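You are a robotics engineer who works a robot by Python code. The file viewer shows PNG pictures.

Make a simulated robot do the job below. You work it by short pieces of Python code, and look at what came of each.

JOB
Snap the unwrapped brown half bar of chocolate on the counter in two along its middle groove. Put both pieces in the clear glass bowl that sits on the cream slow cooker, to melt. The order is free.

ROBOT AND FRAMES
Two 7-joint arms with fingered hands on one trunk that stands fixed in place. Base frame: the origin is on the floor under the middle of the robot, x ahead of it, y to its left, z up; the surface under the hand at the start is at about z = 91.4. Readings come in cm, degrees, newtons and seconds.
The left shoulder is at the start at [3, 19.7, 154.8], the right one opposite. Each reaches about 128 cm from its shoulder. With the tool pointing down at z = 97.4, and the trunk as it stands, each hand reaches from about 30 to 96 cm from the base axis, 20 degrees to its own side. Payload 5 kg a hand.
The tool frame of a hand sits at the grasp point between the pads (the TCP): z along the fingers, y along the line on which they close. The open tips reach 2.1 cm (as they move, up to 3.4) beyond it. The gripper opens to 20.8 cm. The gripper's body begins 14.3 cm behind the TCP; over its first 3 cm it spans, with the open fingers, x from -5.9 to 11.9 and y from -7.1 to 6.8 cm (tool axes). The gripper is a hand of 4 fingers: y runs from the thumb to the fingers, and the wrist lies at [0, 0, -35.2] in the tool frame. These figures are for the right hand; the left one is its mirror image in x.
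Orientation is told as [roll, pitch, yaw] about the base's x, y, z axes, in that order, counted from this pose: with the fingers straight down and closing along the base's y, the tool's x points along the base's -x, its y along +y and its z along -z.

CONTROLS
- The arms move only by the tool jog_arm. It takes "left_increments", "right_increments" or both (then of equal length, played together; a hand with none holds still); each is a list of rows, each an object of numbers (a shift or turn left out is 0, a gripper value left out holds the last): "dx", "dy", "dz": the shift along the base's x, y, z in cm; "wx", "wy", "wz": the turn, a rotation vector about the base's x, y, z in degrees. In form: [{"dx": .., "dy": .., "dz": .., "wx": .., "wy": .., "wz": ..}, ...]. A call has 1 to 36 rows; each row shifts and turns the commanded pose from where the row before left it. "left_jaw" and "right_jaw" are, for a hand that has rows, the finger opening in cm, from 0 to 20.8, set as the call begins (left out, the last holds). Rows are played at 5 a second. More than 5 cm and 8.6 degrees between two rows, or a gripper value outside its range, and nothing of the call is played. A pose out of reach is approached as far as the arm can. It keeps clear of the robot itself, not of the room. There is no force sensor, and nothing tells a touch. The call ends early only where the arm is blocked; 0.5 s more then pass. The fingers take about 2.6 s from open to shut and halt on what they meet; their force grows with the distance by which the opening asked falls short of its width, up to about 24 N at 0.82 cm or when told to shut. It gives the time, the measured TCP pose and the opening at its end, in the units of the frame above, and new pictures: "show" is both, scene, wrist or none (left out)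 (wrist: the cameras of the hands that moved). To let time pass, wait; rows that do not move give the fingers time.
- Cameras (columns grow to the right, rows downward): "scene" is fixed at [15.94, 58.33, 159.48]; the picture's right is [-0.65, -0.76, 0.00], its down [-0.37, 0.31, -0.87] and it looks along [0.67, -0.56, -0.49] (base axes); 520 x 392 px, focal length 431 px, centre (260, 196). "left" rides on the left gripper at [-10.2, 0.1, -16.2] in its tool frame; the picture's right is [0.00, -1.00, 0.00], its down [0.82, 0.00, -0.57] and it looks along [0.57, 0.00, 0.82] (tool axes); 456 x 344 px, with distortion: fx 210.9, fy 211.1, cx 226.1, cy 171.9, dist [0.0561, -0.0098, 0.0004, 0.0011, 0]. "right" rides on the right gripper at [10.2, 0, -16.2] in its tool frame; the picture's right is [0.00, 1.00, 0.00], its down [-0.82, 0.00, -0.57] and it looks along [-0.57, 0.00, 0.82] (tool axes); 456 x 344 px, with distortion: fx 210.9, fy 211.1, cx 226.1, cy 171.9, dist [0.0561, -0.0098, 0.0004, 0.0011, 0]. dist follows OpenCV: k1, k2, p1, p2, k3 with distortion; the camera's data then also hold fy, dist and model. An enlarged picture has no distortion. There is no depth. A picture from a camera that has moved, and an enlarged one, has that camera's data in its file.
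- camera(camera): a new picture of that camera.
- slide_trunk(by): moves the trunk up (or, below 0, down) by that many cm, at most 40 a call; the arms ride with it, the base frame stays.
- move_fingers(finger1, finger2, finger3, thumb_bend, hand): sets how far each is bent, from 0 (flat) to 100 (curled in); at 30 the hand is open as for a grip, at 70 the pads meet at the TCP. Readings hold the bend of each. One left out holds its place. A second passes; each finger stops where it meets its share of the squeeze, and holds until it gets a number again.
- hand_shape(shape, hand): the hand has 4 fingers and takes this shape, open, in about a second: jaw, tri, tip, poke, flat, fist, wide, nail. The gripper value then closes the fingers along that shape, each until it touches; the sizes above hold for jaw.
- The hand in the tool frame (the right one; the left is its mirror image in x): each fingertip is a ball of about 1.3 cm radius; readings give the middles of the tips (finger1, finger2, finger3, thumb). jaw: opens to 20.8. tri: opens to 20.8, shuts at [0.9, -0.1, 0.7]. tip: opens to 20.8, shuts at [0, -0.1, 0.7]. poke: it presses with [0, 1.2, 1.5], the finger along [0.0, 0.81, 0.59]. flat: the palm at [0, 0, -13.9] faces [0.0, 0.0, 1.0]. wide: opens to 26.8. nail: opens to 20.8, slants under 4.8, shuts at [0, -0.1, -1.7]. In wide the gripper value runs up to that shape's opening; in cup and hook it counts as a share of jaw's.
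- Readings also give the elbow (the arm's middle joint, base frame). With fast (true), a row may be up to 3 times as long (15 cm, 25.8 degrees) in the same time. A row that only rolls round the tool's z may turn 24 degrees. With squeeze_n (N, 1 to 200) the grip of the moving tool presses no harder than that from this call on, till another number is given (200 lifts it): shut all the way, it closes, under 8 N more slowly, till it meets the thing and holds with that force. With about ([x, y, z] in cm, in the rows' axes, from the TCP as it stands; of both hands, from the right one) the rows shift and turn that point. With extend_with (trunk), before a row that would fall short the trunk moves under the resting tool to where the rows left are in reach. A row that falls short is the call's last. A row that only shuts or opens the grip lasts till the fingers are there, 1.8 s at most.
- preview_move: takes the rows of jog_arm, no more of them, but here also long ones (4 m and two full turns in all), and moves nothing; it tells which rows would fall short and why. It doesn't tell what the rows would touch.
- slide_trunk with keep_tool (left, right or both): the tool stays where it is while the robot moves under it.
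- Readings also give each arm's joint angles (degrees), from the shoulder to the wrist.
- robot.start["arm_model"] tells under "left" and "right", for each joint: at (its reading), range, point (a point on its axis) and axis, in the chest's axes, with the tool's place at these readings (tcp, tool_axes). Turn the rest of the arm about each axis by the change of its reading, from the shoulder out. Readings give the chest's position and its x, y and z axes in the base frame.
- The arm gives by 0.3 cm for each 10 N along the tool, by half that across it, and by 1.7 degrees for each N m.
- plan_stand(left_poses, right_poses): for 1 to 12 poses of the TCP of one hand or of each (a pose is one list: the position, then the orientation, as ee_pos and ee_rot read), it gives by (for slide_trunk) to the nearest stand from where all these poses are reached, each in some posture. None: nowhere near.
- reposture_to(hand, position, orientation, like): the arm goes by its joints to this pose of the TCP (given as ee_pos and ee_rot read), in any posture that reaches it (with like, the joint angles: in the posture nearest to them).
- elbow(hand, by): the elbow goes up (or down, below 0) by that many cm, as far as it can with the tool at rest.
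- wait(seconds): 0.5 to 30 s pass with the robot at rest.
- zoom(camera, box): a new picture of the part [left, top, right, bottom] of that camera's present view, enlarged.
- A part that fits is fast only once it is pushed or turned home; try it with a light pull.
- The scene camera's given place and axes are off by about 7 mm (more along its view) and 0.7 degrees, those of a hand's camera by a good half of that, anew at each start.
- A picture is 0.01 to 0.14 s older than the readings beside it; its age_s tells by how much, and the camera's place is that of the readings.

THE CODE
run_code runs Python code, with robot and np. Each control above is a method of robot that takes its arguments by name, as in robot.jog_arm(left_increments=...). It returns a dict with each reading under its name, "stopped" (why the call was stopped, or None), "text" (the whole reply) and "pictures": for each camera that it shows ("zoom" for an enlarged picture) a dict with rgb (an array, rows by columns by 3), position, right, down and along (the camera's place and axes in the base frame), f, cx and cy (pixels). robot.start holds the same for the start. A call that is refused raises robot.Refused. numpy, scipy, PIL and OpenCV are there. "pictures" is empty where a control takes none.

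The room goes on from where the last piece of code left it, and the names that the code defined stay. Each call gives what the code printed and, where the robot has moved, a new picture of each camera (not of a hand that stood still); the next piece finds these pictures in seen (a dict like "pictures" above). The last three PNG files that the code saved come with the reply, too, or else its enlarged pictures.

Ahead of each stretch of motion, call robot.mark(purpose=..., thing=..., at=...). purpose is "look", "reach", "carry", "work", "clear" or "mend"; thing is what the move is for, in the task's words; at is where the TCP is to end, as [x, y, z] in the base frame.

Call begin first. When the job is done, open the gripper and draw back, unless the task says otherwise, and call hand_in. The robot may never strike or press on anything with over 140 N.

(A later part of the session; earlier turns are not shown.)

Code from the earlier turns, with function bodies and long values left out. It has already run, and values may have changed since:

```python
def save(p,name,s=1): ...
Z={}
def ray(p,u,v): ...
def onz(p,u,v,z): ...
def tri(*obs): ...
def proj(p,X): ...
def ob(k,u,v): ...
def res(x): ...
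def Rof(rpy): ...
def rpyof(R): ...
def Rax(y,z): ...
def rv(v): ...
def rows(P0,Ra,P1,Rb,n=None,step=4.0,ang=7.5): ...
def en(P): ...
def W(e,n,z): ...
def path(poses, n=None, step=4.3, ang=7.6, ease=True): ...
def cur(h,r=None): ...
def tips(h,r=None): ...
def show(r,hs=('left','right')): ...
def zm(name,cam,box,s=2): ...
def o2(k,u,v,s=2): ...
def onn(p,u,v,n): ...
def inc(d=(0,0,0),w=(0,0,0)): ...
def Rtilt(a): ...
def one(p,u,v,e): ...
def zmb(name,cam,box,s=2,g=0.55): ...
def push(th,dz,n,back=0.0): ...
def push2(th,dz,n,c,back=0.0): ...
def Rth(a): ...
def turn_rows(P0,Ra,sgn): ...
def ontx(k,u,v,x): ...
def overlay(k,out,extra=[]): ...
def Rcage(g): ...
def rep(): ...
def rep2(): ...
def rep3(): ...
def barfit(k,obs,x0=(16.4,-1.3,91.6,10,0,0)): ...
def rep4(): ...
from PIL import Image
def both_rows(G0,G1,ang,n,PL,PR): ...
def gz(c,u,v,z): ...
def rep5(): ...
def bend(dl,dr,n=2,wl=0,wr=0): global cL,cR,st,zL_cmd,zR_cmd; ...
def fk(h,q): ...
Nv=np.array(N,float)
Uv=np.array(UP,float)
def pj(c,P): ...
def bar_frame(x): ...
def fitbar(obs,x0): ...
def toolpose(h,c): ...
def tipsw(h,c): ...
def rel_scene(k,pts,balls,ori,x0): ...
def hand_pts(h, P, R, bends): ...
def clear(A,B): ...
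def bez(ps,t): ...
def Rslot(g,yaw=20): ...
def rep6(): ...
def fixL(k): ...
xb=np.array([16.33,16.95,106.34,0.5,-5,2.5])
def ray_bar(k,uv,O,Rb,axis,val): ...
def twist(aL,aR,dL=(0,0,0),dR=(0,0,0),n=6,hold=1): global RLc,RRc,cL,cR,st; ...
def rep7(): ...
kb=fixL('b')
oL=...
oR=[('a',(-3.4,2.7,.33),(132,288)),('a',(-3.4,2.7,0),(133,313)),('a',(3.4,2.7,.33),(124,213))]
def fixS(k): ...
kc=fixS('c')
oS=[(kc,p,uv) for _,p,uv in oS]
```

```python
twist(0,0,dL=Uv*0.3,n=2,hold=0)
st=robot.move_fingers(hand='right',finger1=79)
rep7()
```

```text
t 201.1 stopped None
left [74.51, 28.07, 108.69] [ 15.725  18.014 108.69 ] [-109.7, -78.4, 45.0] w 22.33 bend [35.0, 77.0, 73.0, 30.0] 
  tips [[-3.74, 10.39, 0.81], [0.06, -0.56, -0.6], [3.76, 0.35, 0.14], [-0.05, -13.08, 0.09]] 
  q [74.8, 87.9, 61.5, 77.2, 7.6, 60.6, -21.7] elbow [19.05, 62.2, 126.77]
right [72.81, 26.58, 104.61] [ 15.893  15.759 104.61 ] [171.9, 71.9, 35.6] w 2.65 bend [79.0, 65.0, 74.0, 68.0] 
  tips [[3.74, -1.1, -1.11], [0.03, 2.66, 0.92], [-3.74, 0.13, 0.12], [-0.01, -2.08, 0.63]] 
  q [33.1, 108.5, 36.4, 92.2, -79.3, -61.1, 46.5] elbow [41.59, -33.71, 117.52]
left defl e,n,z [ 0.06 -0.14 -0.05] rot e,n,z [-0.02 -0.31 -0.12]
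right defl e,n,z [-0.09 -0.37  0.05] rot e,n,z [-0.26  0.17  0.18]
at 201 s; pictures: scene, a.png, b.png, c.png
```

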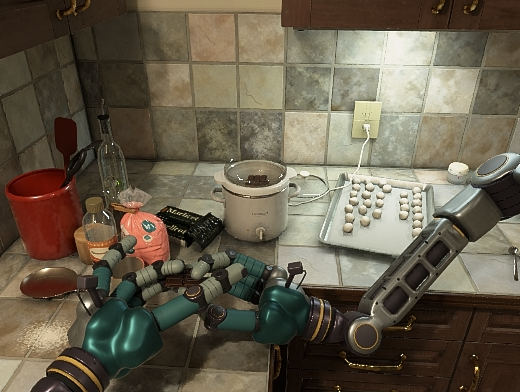

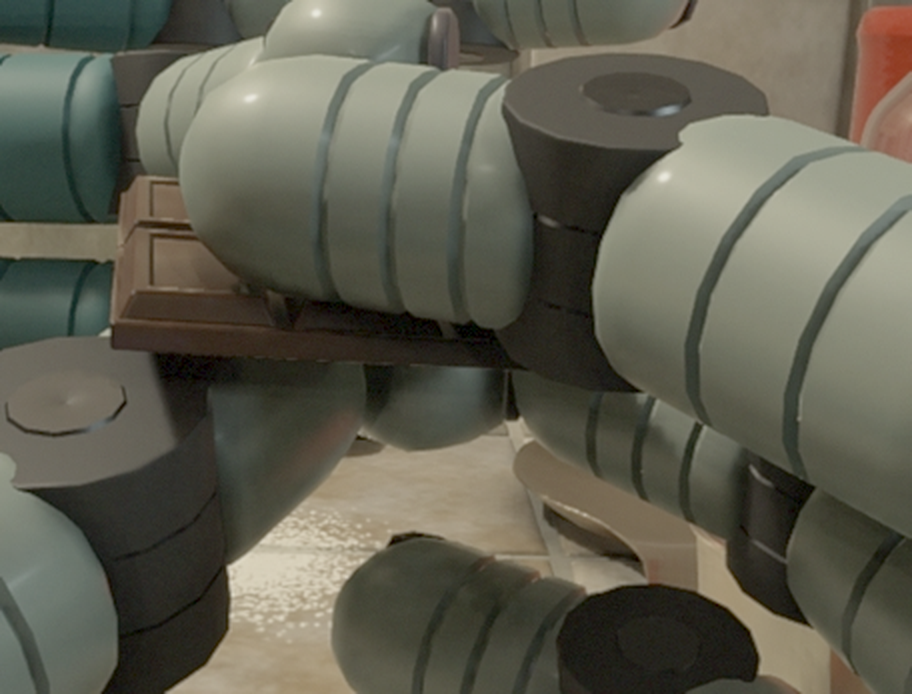

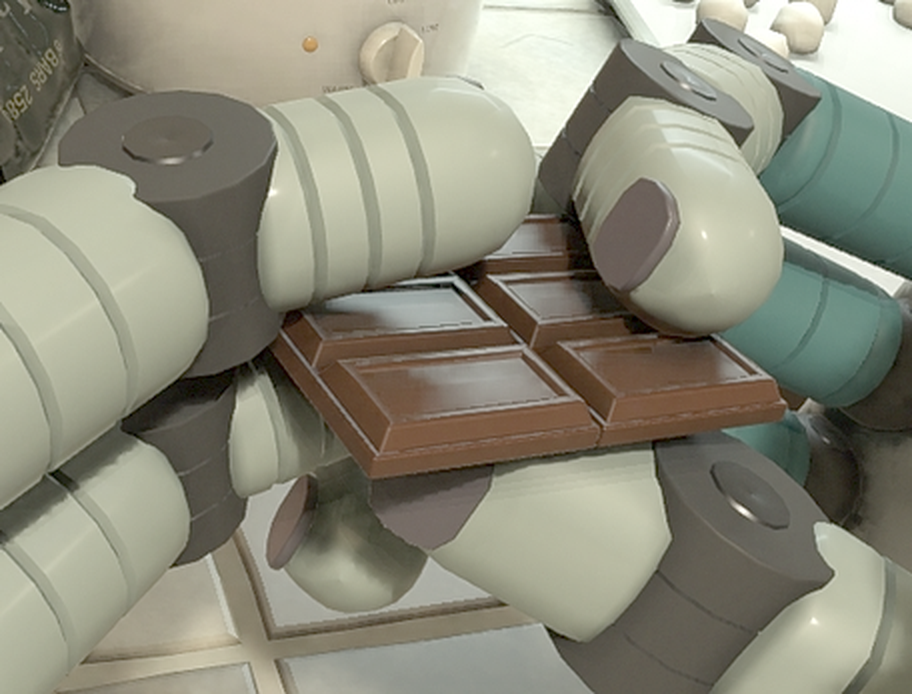

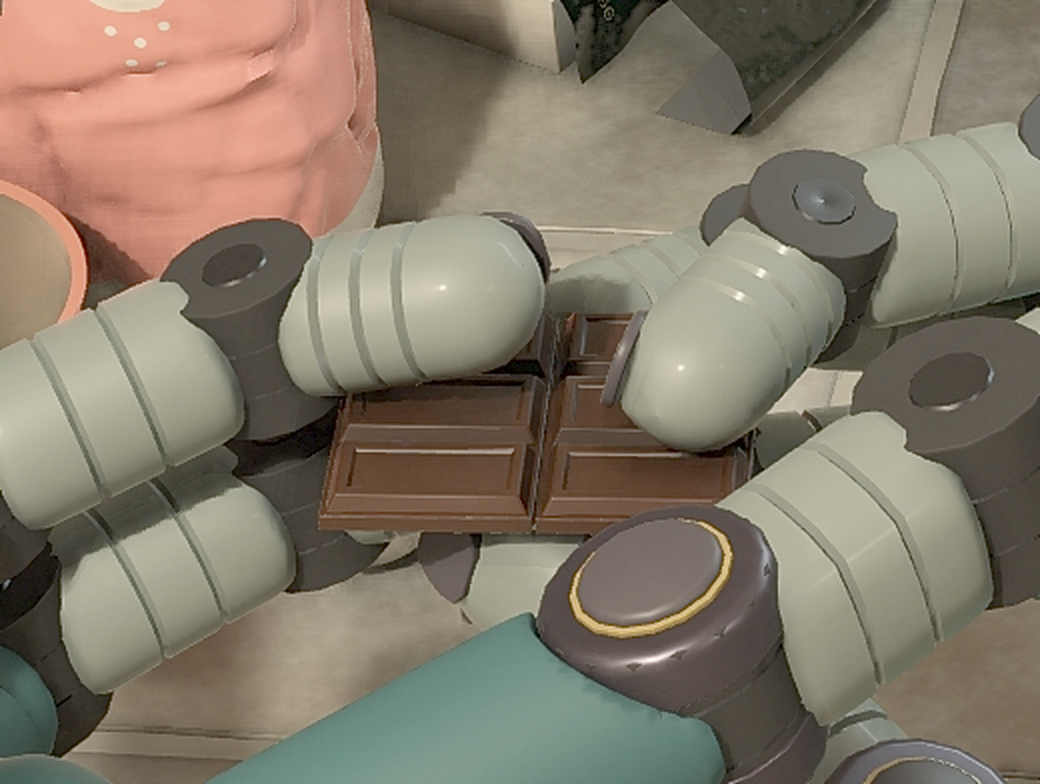

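```python
twist(10,0.5,dL=-Uv*0.55,dR=Uv*0.35,n=6)
rep7()
```

```text
t 203.1 stopped None
left [74.83, 28.44, 108.21] [ 15.756  18.502 108.21 ] [-109.0, -68.9, 44.3] w 22.33 bend [35.0, 77.0, 74.0, 30.0] 
  tips [[-3.74, 10.39, 0.81], [-0.03, -0.72, -0.74], [3.66, 0.17, 0.09], [-0.05, -13.08, 0.09]] 
  q [73.9, 89.3, 60.1, 74.6, 11.2, 62.8, -15.5] elbow [19.91, 61.35, 125.55]
right [73.0, 26.77, 104.83] [ 15.891  16.028 104.83 ] [171.1, 72.1, 34.8] w 2.63 bend [79.0, 65.0, 74.0, 67.0] 
  tips [[3.74, -1.27, -1.15], [-0.02, 2.7, 0.82], [-3.74, 0.13, 0.12], [-0.01, -2.06, 0.53]] 
  q [33.0, 108.3, 36.5, 92.5, -78.9, -60.8, 46.1] elbow [41.52, -33.86, 117.64]
left defl e,n,z [ 0.09 -0.28  0.18] rot e,n,z [-0.53  0.   -0.12]
right defl e,n,z [-0.09 -0.1  -0.08] rot e,n,z [ 0.48 -0.03  0.14]
at 203 s; pictures: scene, left, a.png, b.png, c.png
```

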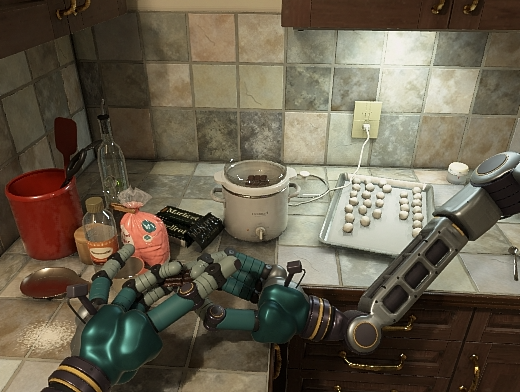

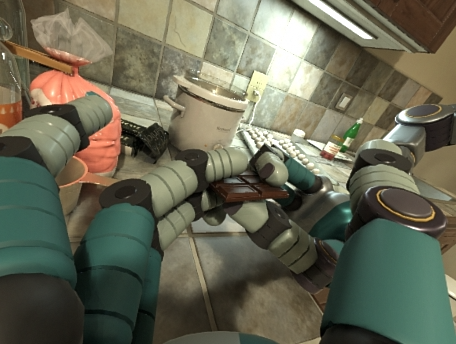

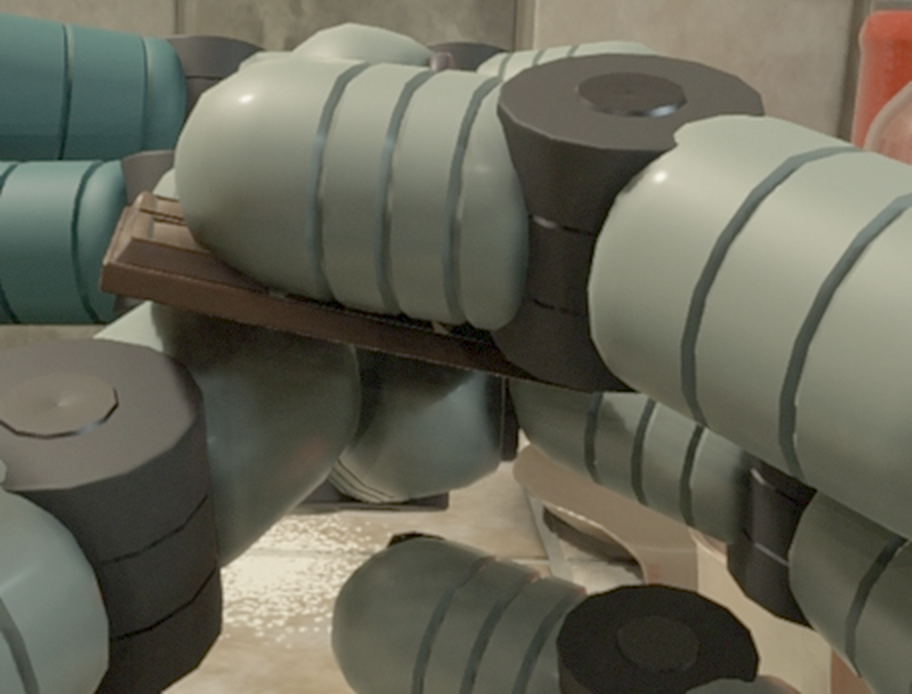

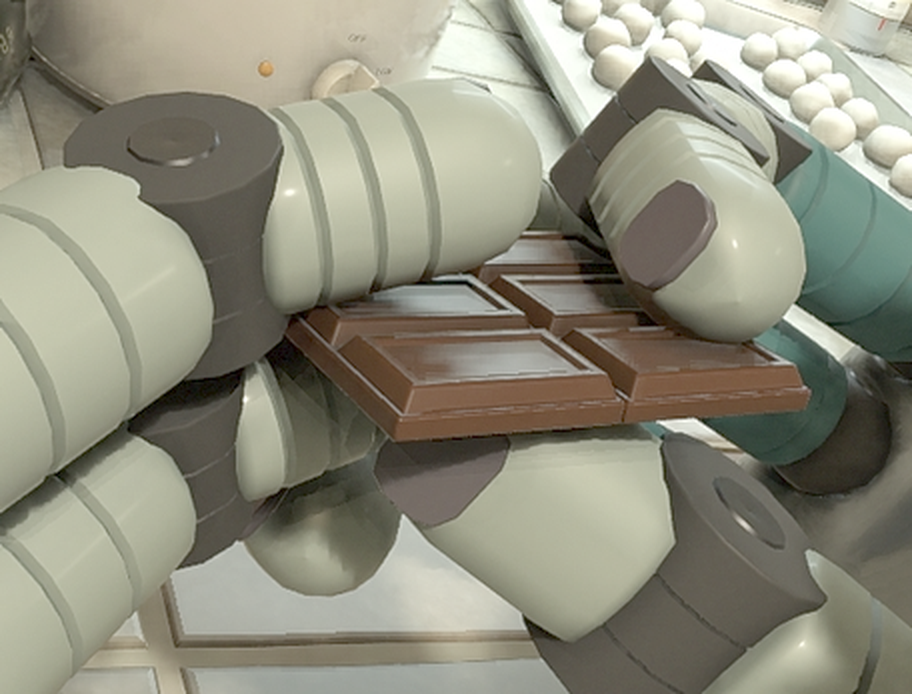

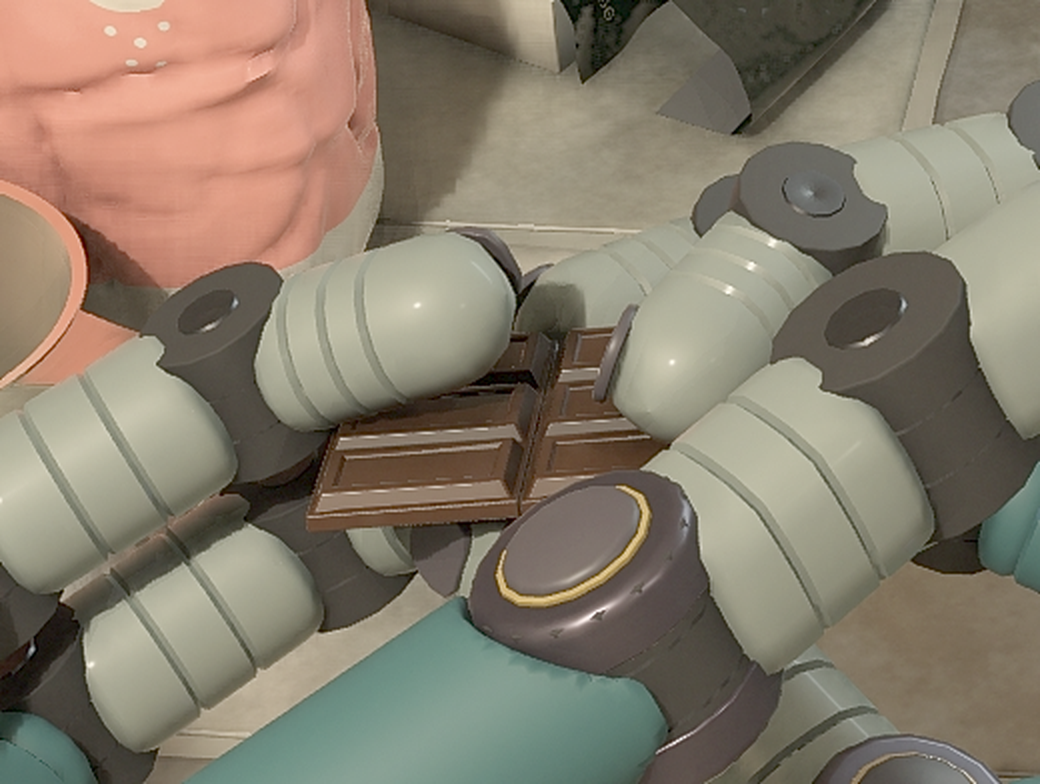

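```python
twist(6,2,dL=-Uv*0.05,dR=Uv*0.1,n=6)
rep7()
```

```text
t 205.1 stopped None
left [75.02, 28.63, 108.09] [ 15.754  18.77  108.09 ] [-108.5, -63.8, 43.6] w 22.33 bend [35.0, 77.0, 74.0, 30.0] 
  tips [[-3.74, 10.39, 0.81], [0.02, -0.58, -0.58], [3.66, 0.17, 0.09], [-0.05, -13.08, 0.09]] 
  q [73.4, 89.9, 59.3, 73.3, 13.0, 64.0, -12.0] elbow [20.44, 60.93, 125.28]
right [72.77, 26.6, 104.83] [ 15.936  15.746 104.83 ] [169.9, 70.7, 33.7] w 2.66 bend [79.0, 65.0, 74.0, 68.0] 
  tips [[3.65, -0.99, -1.07], [-0.01, 2.62, 0.92], [-3.74, 0.13, 0.12], [0.03, -2.08, 0.62]] 
  q [30.3, 107.3, 33.8, 90.8, -78.4, -65.0, 47.9] elbow [42.72, -32.86, 119.05]
left defl e,n,z [ 0.09 -0.37  0.26] rot e,n,z [-1.43  0.32 -0.38]
right defl e,n,z [-0.05 -0.39 -0.15] rot e,n,z [ 1.18 -0.69  0.16]
at 205 s; pictures: scene, left, a.png, b.png, c.png
```

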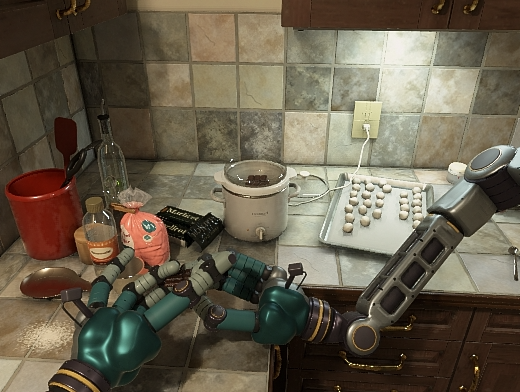

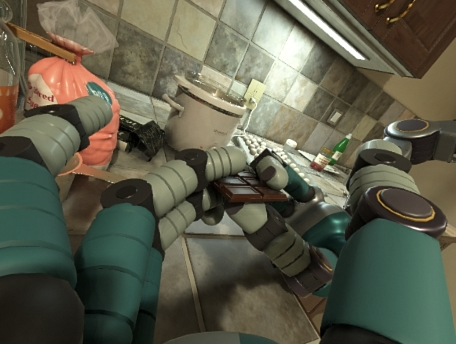

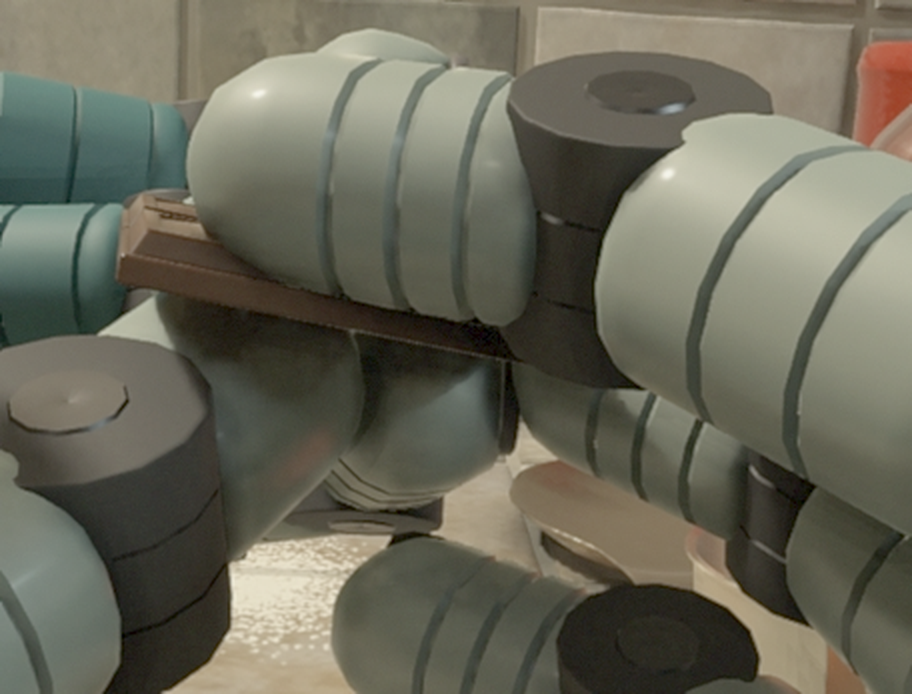

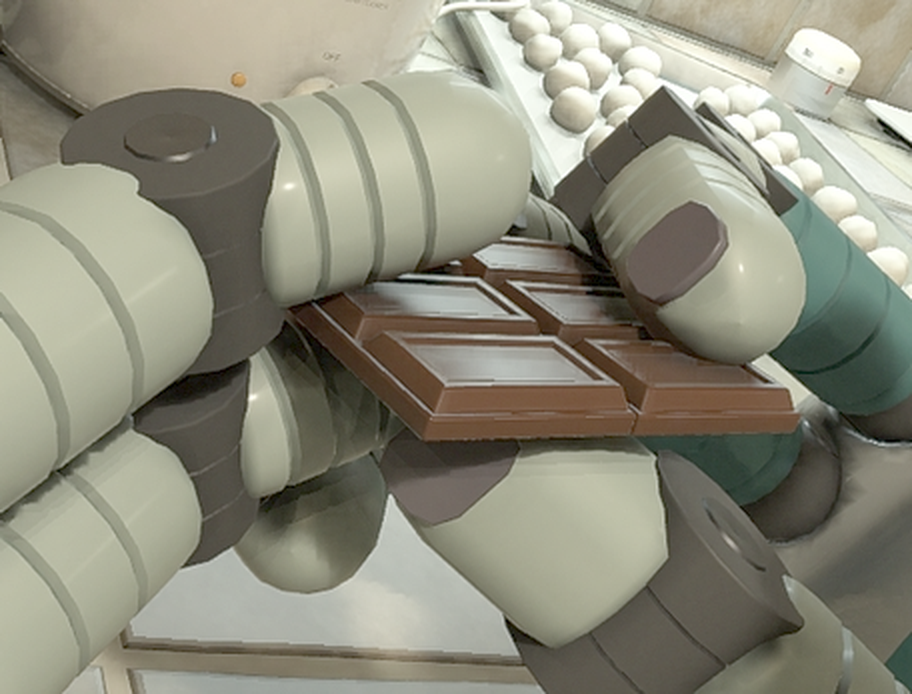

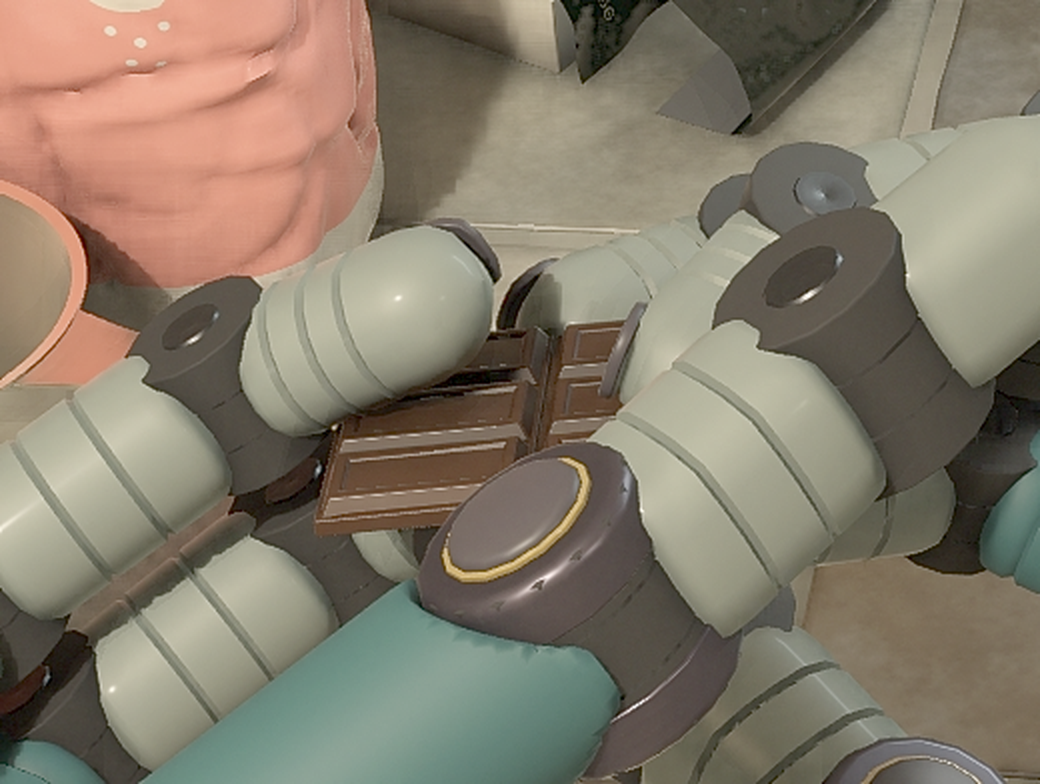

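```python
twist(5,2,dL=Uv*0.85,dR=Uv*1.2,n=7)
rep7()
```

```text
t 207.0 stopped None
left [75.42, 28.99, 108.79] [ 15.721  19.308 108.79 ] [-109.8, -57.6, 45.4] w 22.33 bend [35.0, 77.0, 74.0, 30.0] 
  tips [[-3.74, 10.39, 0.81], [0.02, -0.58, -0.5], [3.74, 0.13, 0.09], [-0.05, -13.08, 0.09]] 
  q [73.7, 90.5, 59.1, 73.6, 15.7, 64.0, -8.5] elbow [19.83, 60.83, 125.11]
right [72.81, 26.49, 106.28] [ 15.83   15.695 106.28 ] [173.5, 67.8, 37.1] w 2.71 bend [79.0, 65.0, 75.0, 68.0] 
  tips [[3.73, -1.13, -1.11], [-0.06, 2.68, 0.87], [-3.73, -0.05, -0.15], [0.03, -2.08, 0.62]] 
  q [29.9, 108.2, 34.4, 89.6, -80.4, -67.1, 49.7] elbow [42.47, -32.27, 118.66]
left defl e,n,z [ 0.06 -0.12  0.26] rot e,n,z [-0.22 -0.21  0.28]
right defl e,n,z [-0.15 -0.45  0.12] rot e,n,z [0.1  0.05 0.18]
at 207 s; pictures: scene, right, left, a.png, b.png, c.png
```

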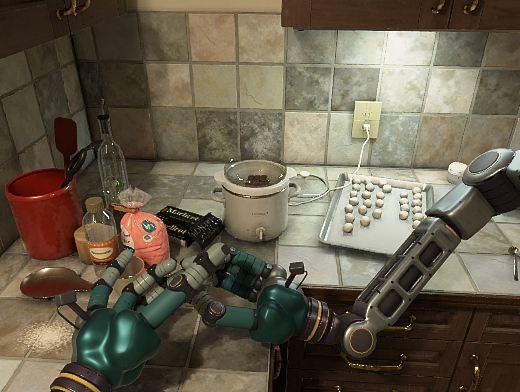

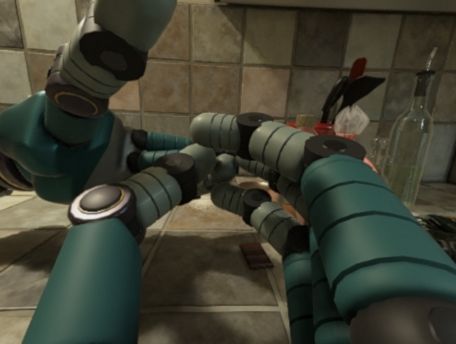

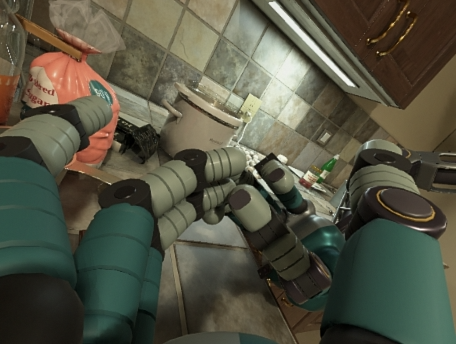

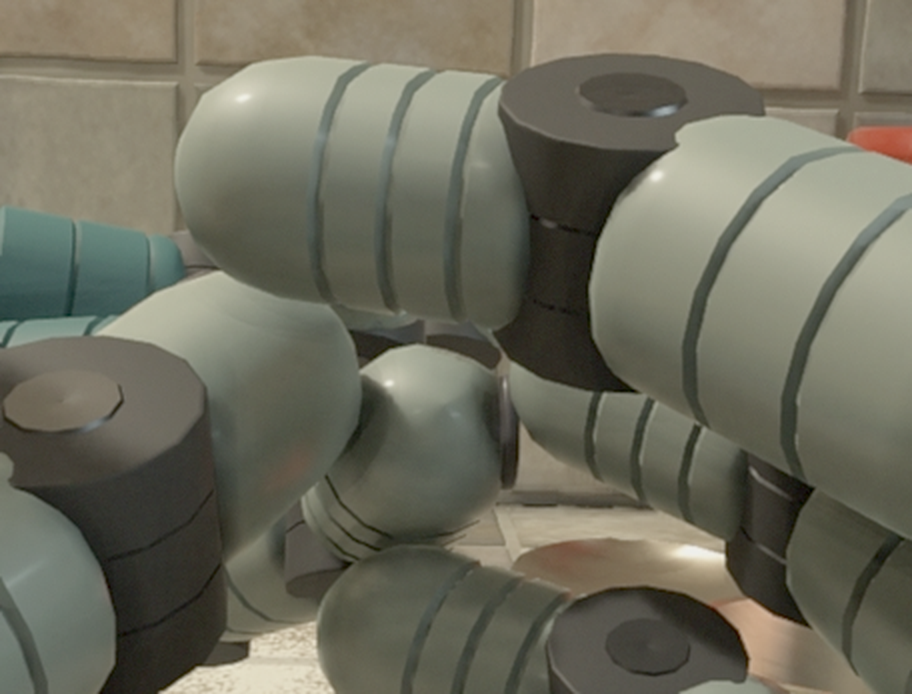

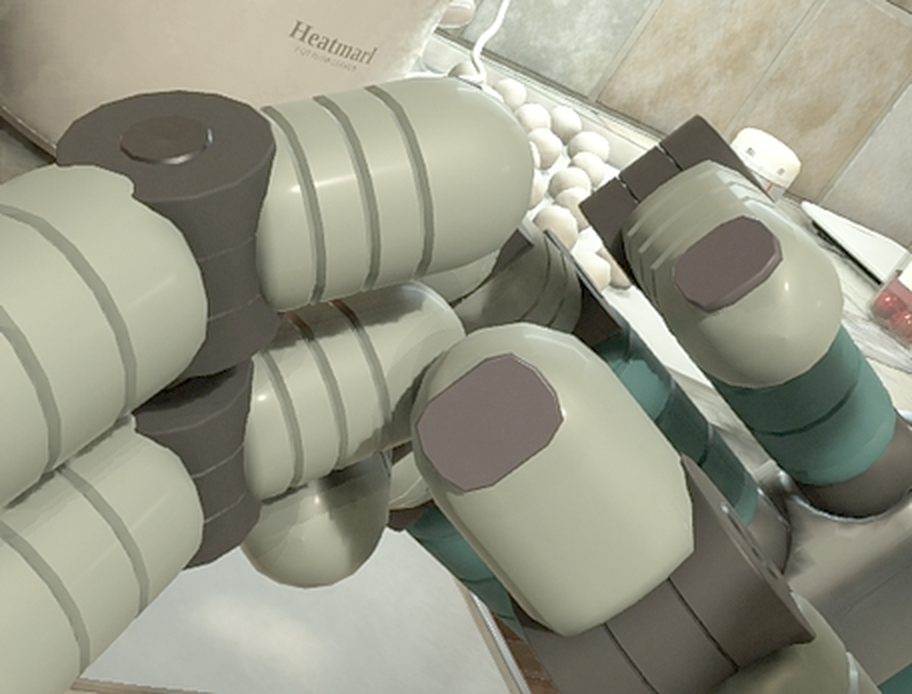

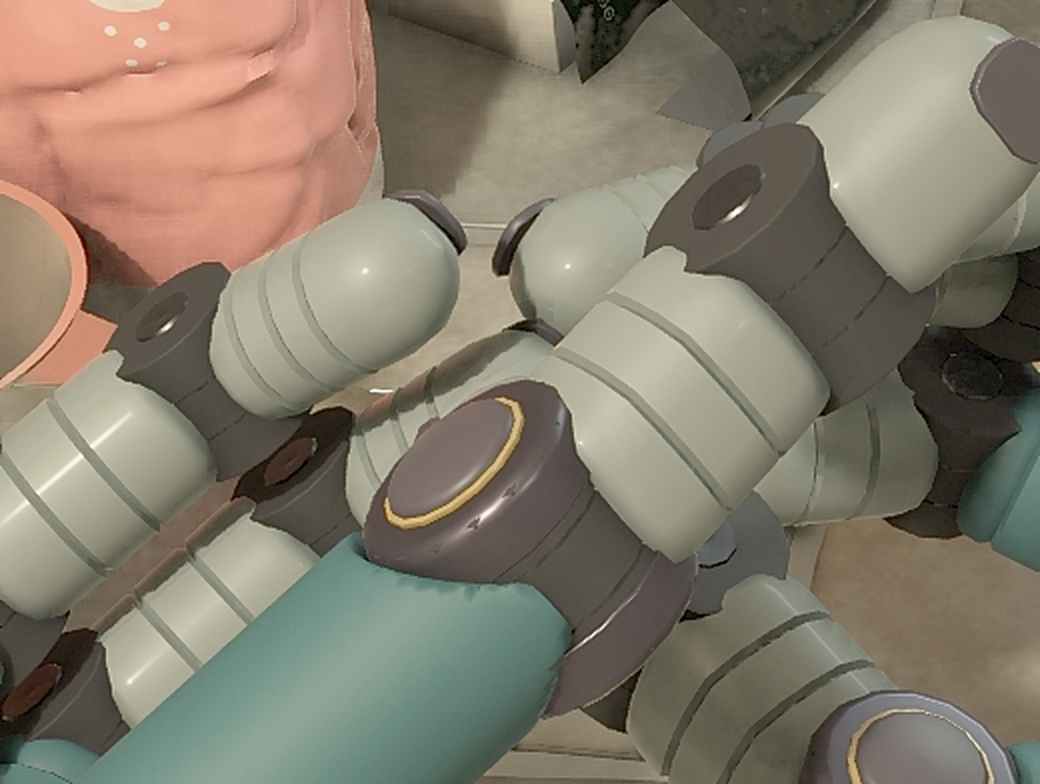

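```python
zmb('a','right',(215,225,305,293))
for k,nm in (('right','b'),('scene','c')):
    c=robot.camera(camera=k)['pictures'][k]
    a=np.asarray(c['rgb']).astype(float); a=255*(a/255)**0.7
    Image.fromarray(a.astype('uint8')).resize((a.shape[1]*3,a.shape[0]*3),Image.LANCZOS).save(nm+'.png')
```

```text
at 207 s; pictures: a.png, b.png, c.png
```

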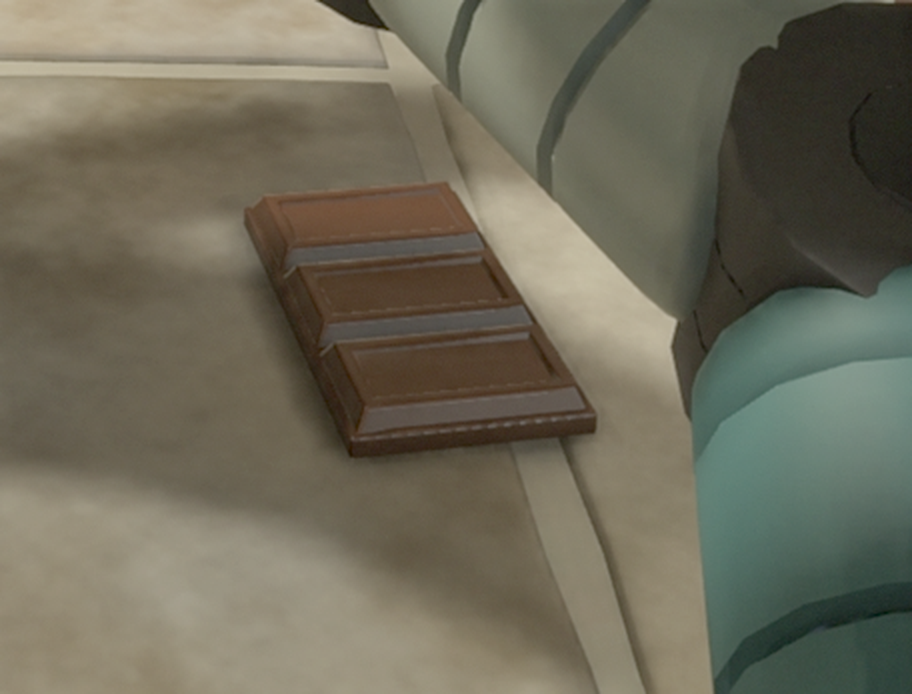

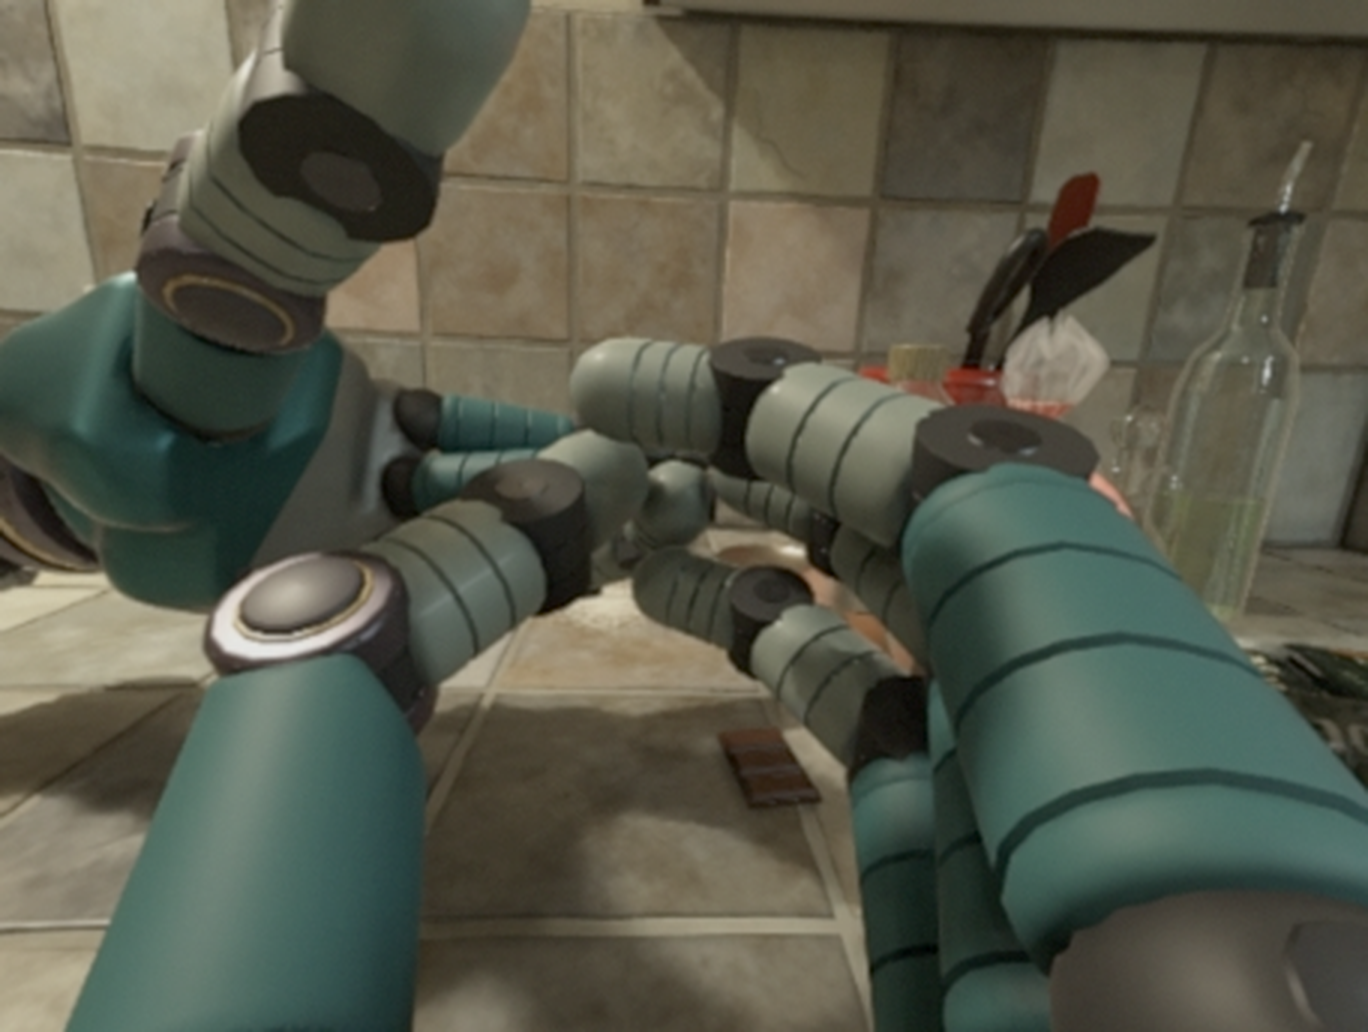

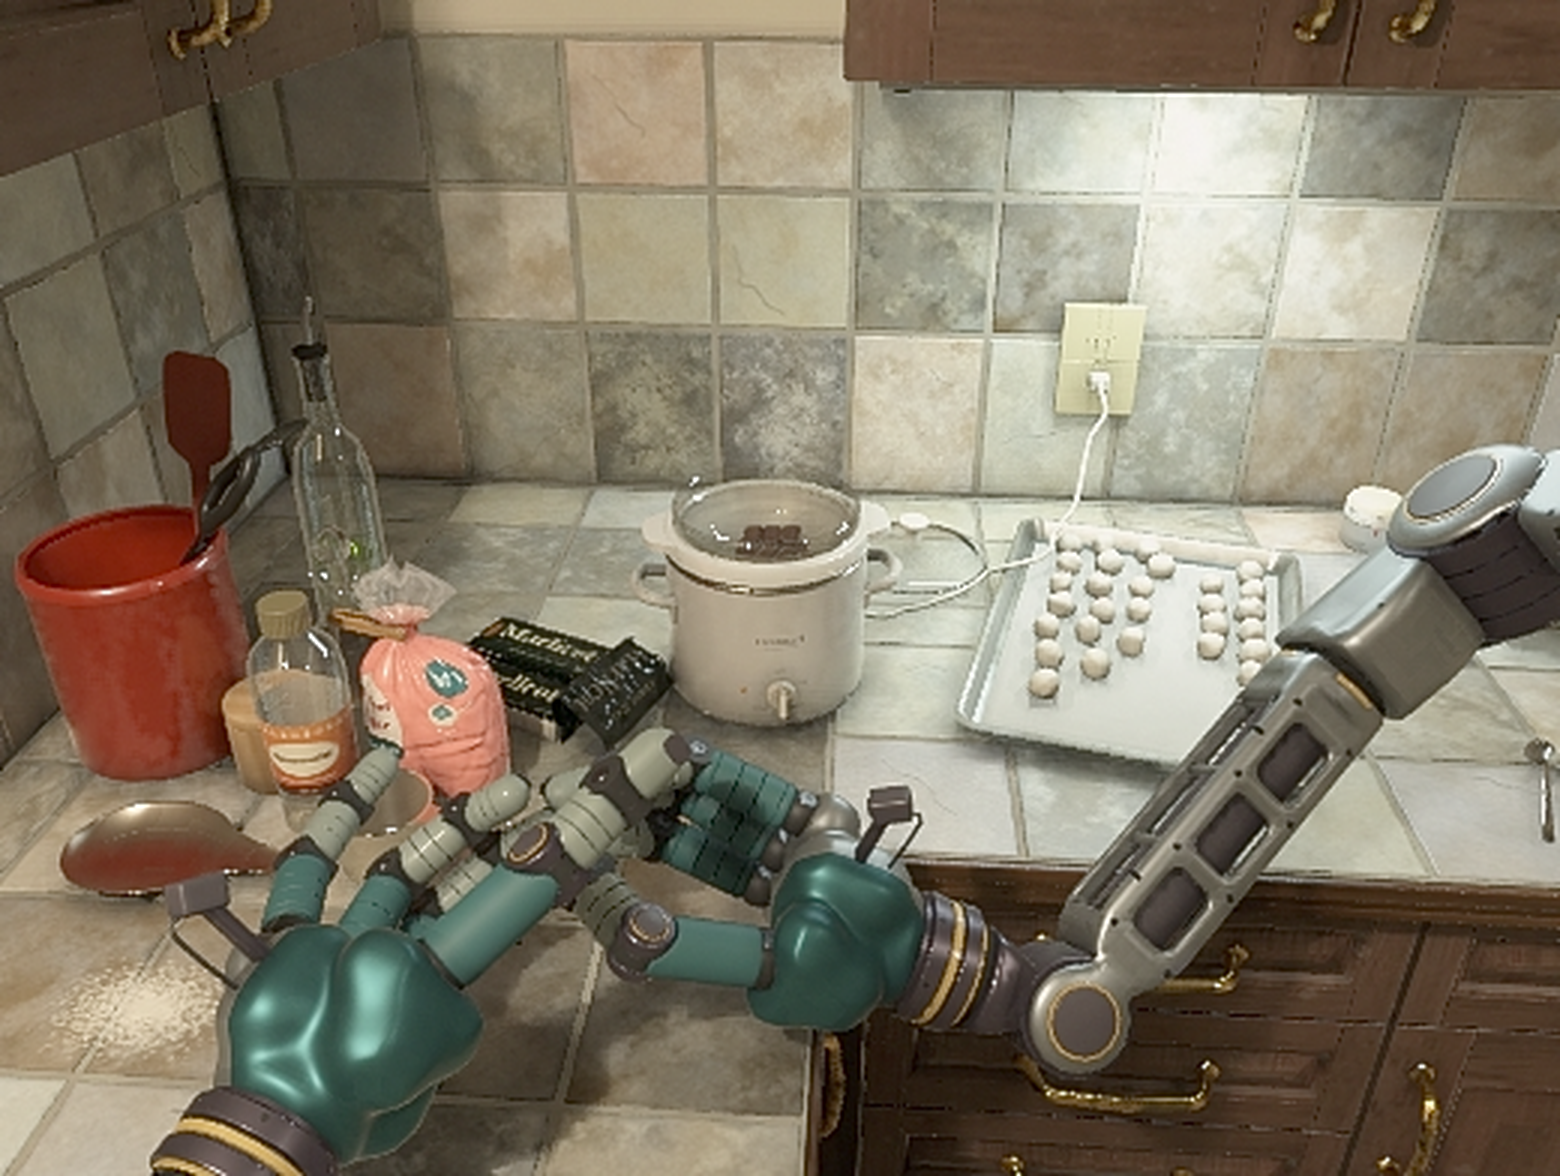

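```python
def gzz(k,uv,z): return gz(Z[k],uv[0]/2,uv[1]/2,z)
for uv,z in (((352,456),91.35),((596,432),91.35),((245,212),91.68),((450,185),91.9)):
    print(np.round(en(gzz('a',uv,z)),2))
c=robot.camera(camera='left')['pictures']['left']
a=np.asarray(c['rgb']).astype(float); a=255*(a/255)**0.6
Image.fromarray(a.astype('uint8')).resize((a.shape[1]*3,a.shape[0]*3),Image.LANCZOS).save('b.png')
zmb('c','scene',(150,220,310,340))
zmb('d','right',(100,190,380,344))
```

```text
[11.88 21.11 91.35]
[ 8.55 21.63 91.35]
[12.78 26.21 91.68]
[ 9.57 26.68 91.9 ]
at 207 s; pictures: b.png, c.png, d.png
```

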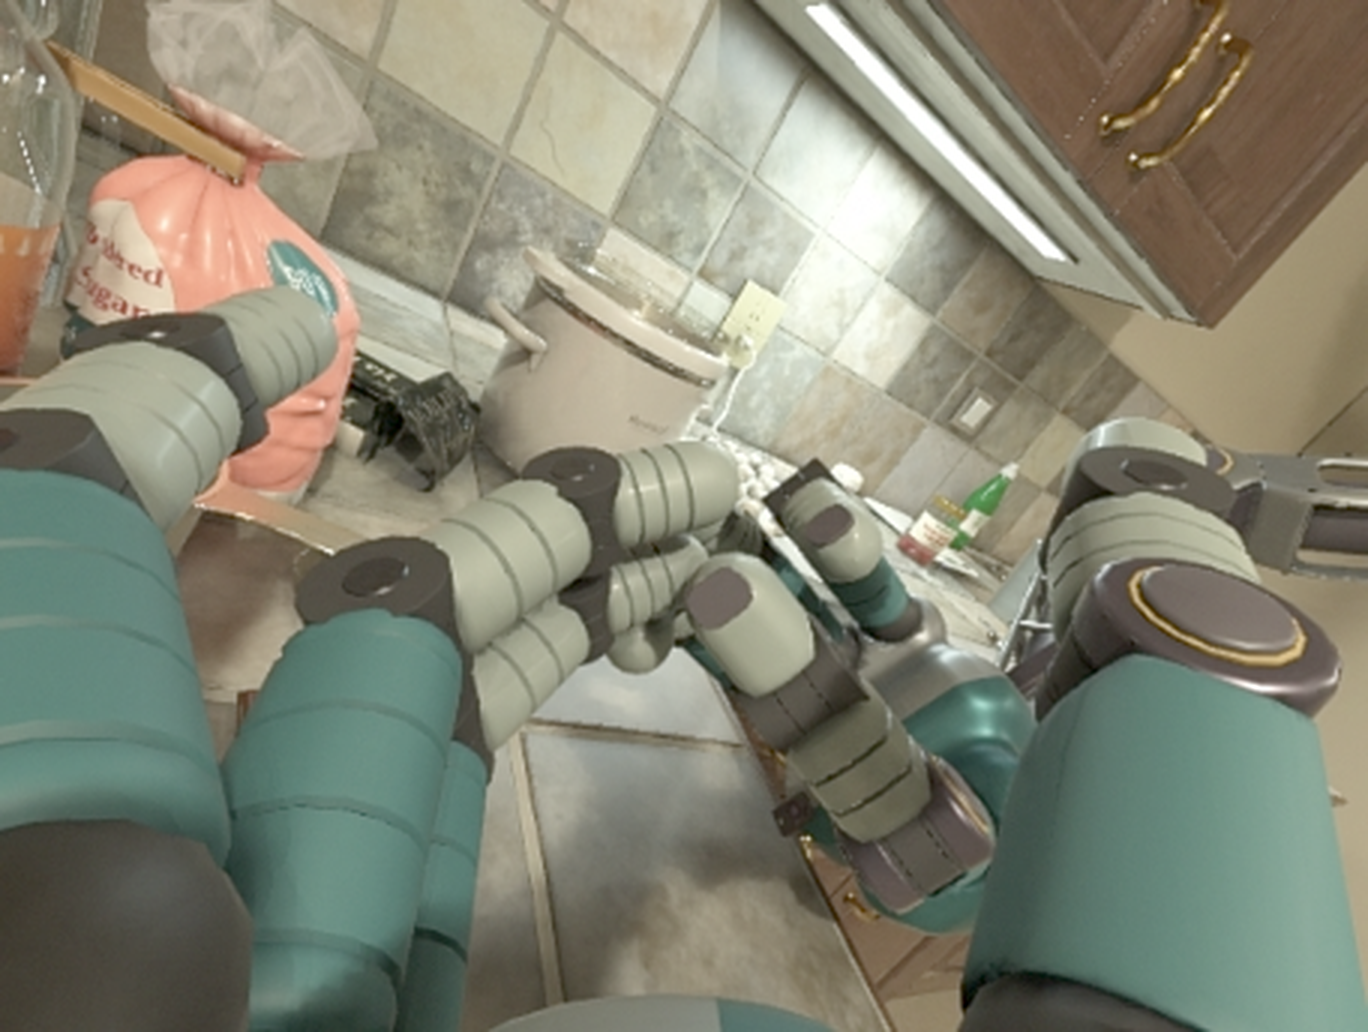

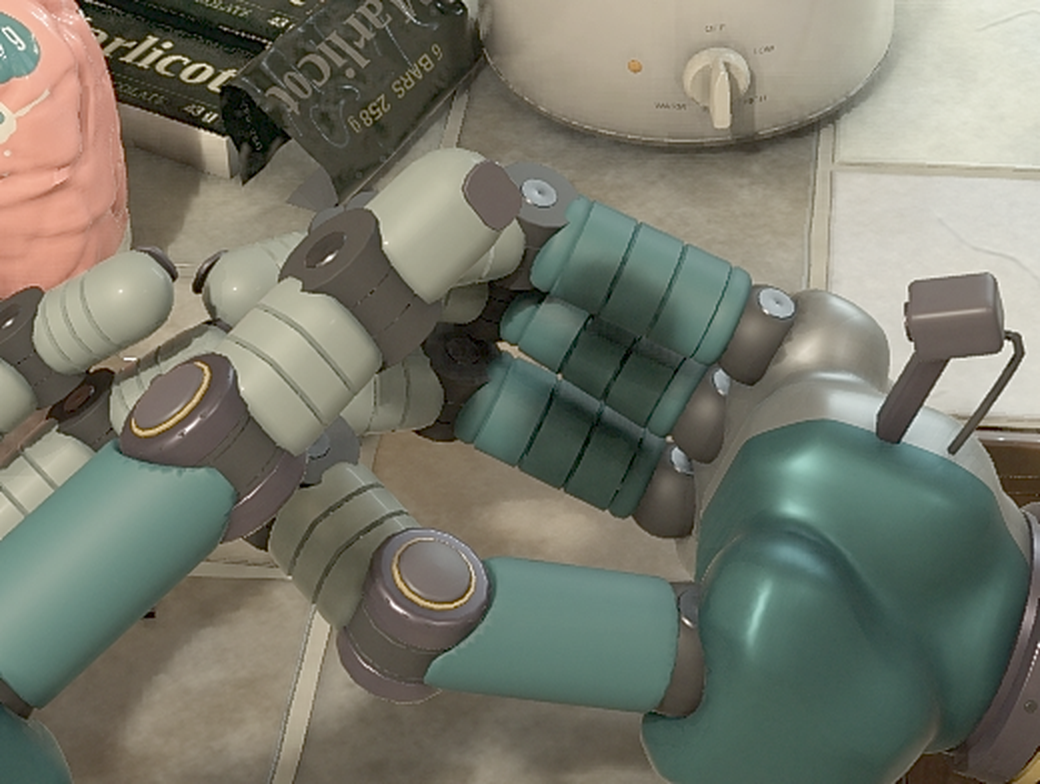

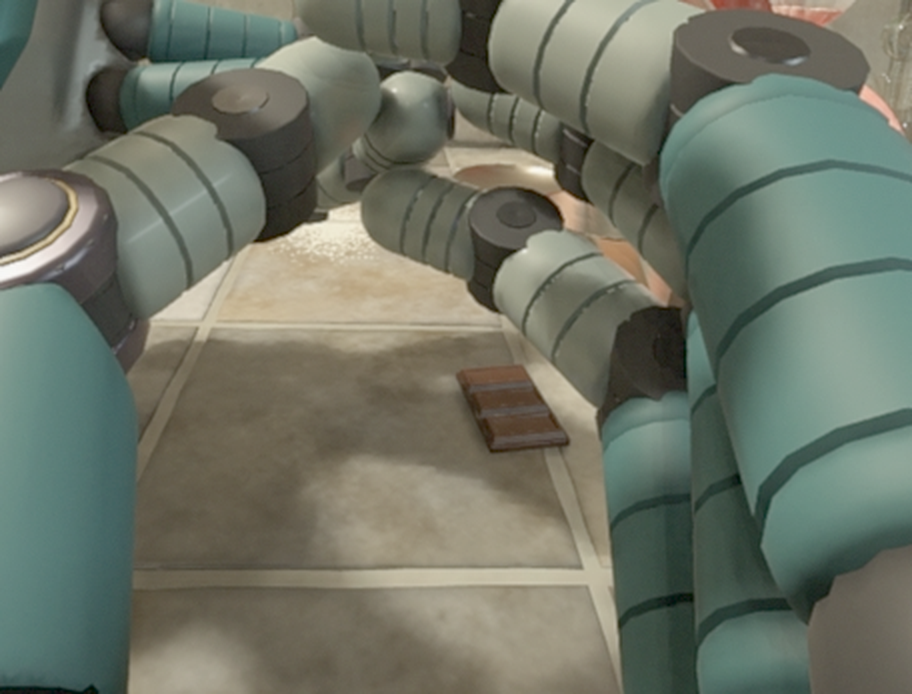

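```python
zmb('a','left',(235,250,295,295))
zmb('b','left',(205,215,345,321))
c=Z['a']; print(c['rgb'].shape); P=gz(c,c['rgb'].shape[1]/2,c['rgb'].shape[0]/2,91.7); print(np.round(en(P),2))
s=robot.camera(camera='scene')['pictures']['scene']; q,_=pj(s,P); print(q)
zmb('c','scene',(int(q[0])-45,int(q[1])-34,int(q[0])+45,int(q[1])+34))
```

```text
(347, 456, 3)
[14.05 -0.83 91.7 ]
[280.311 329.588]
at 207 s; pictures: a.png, b.png, c.png
```

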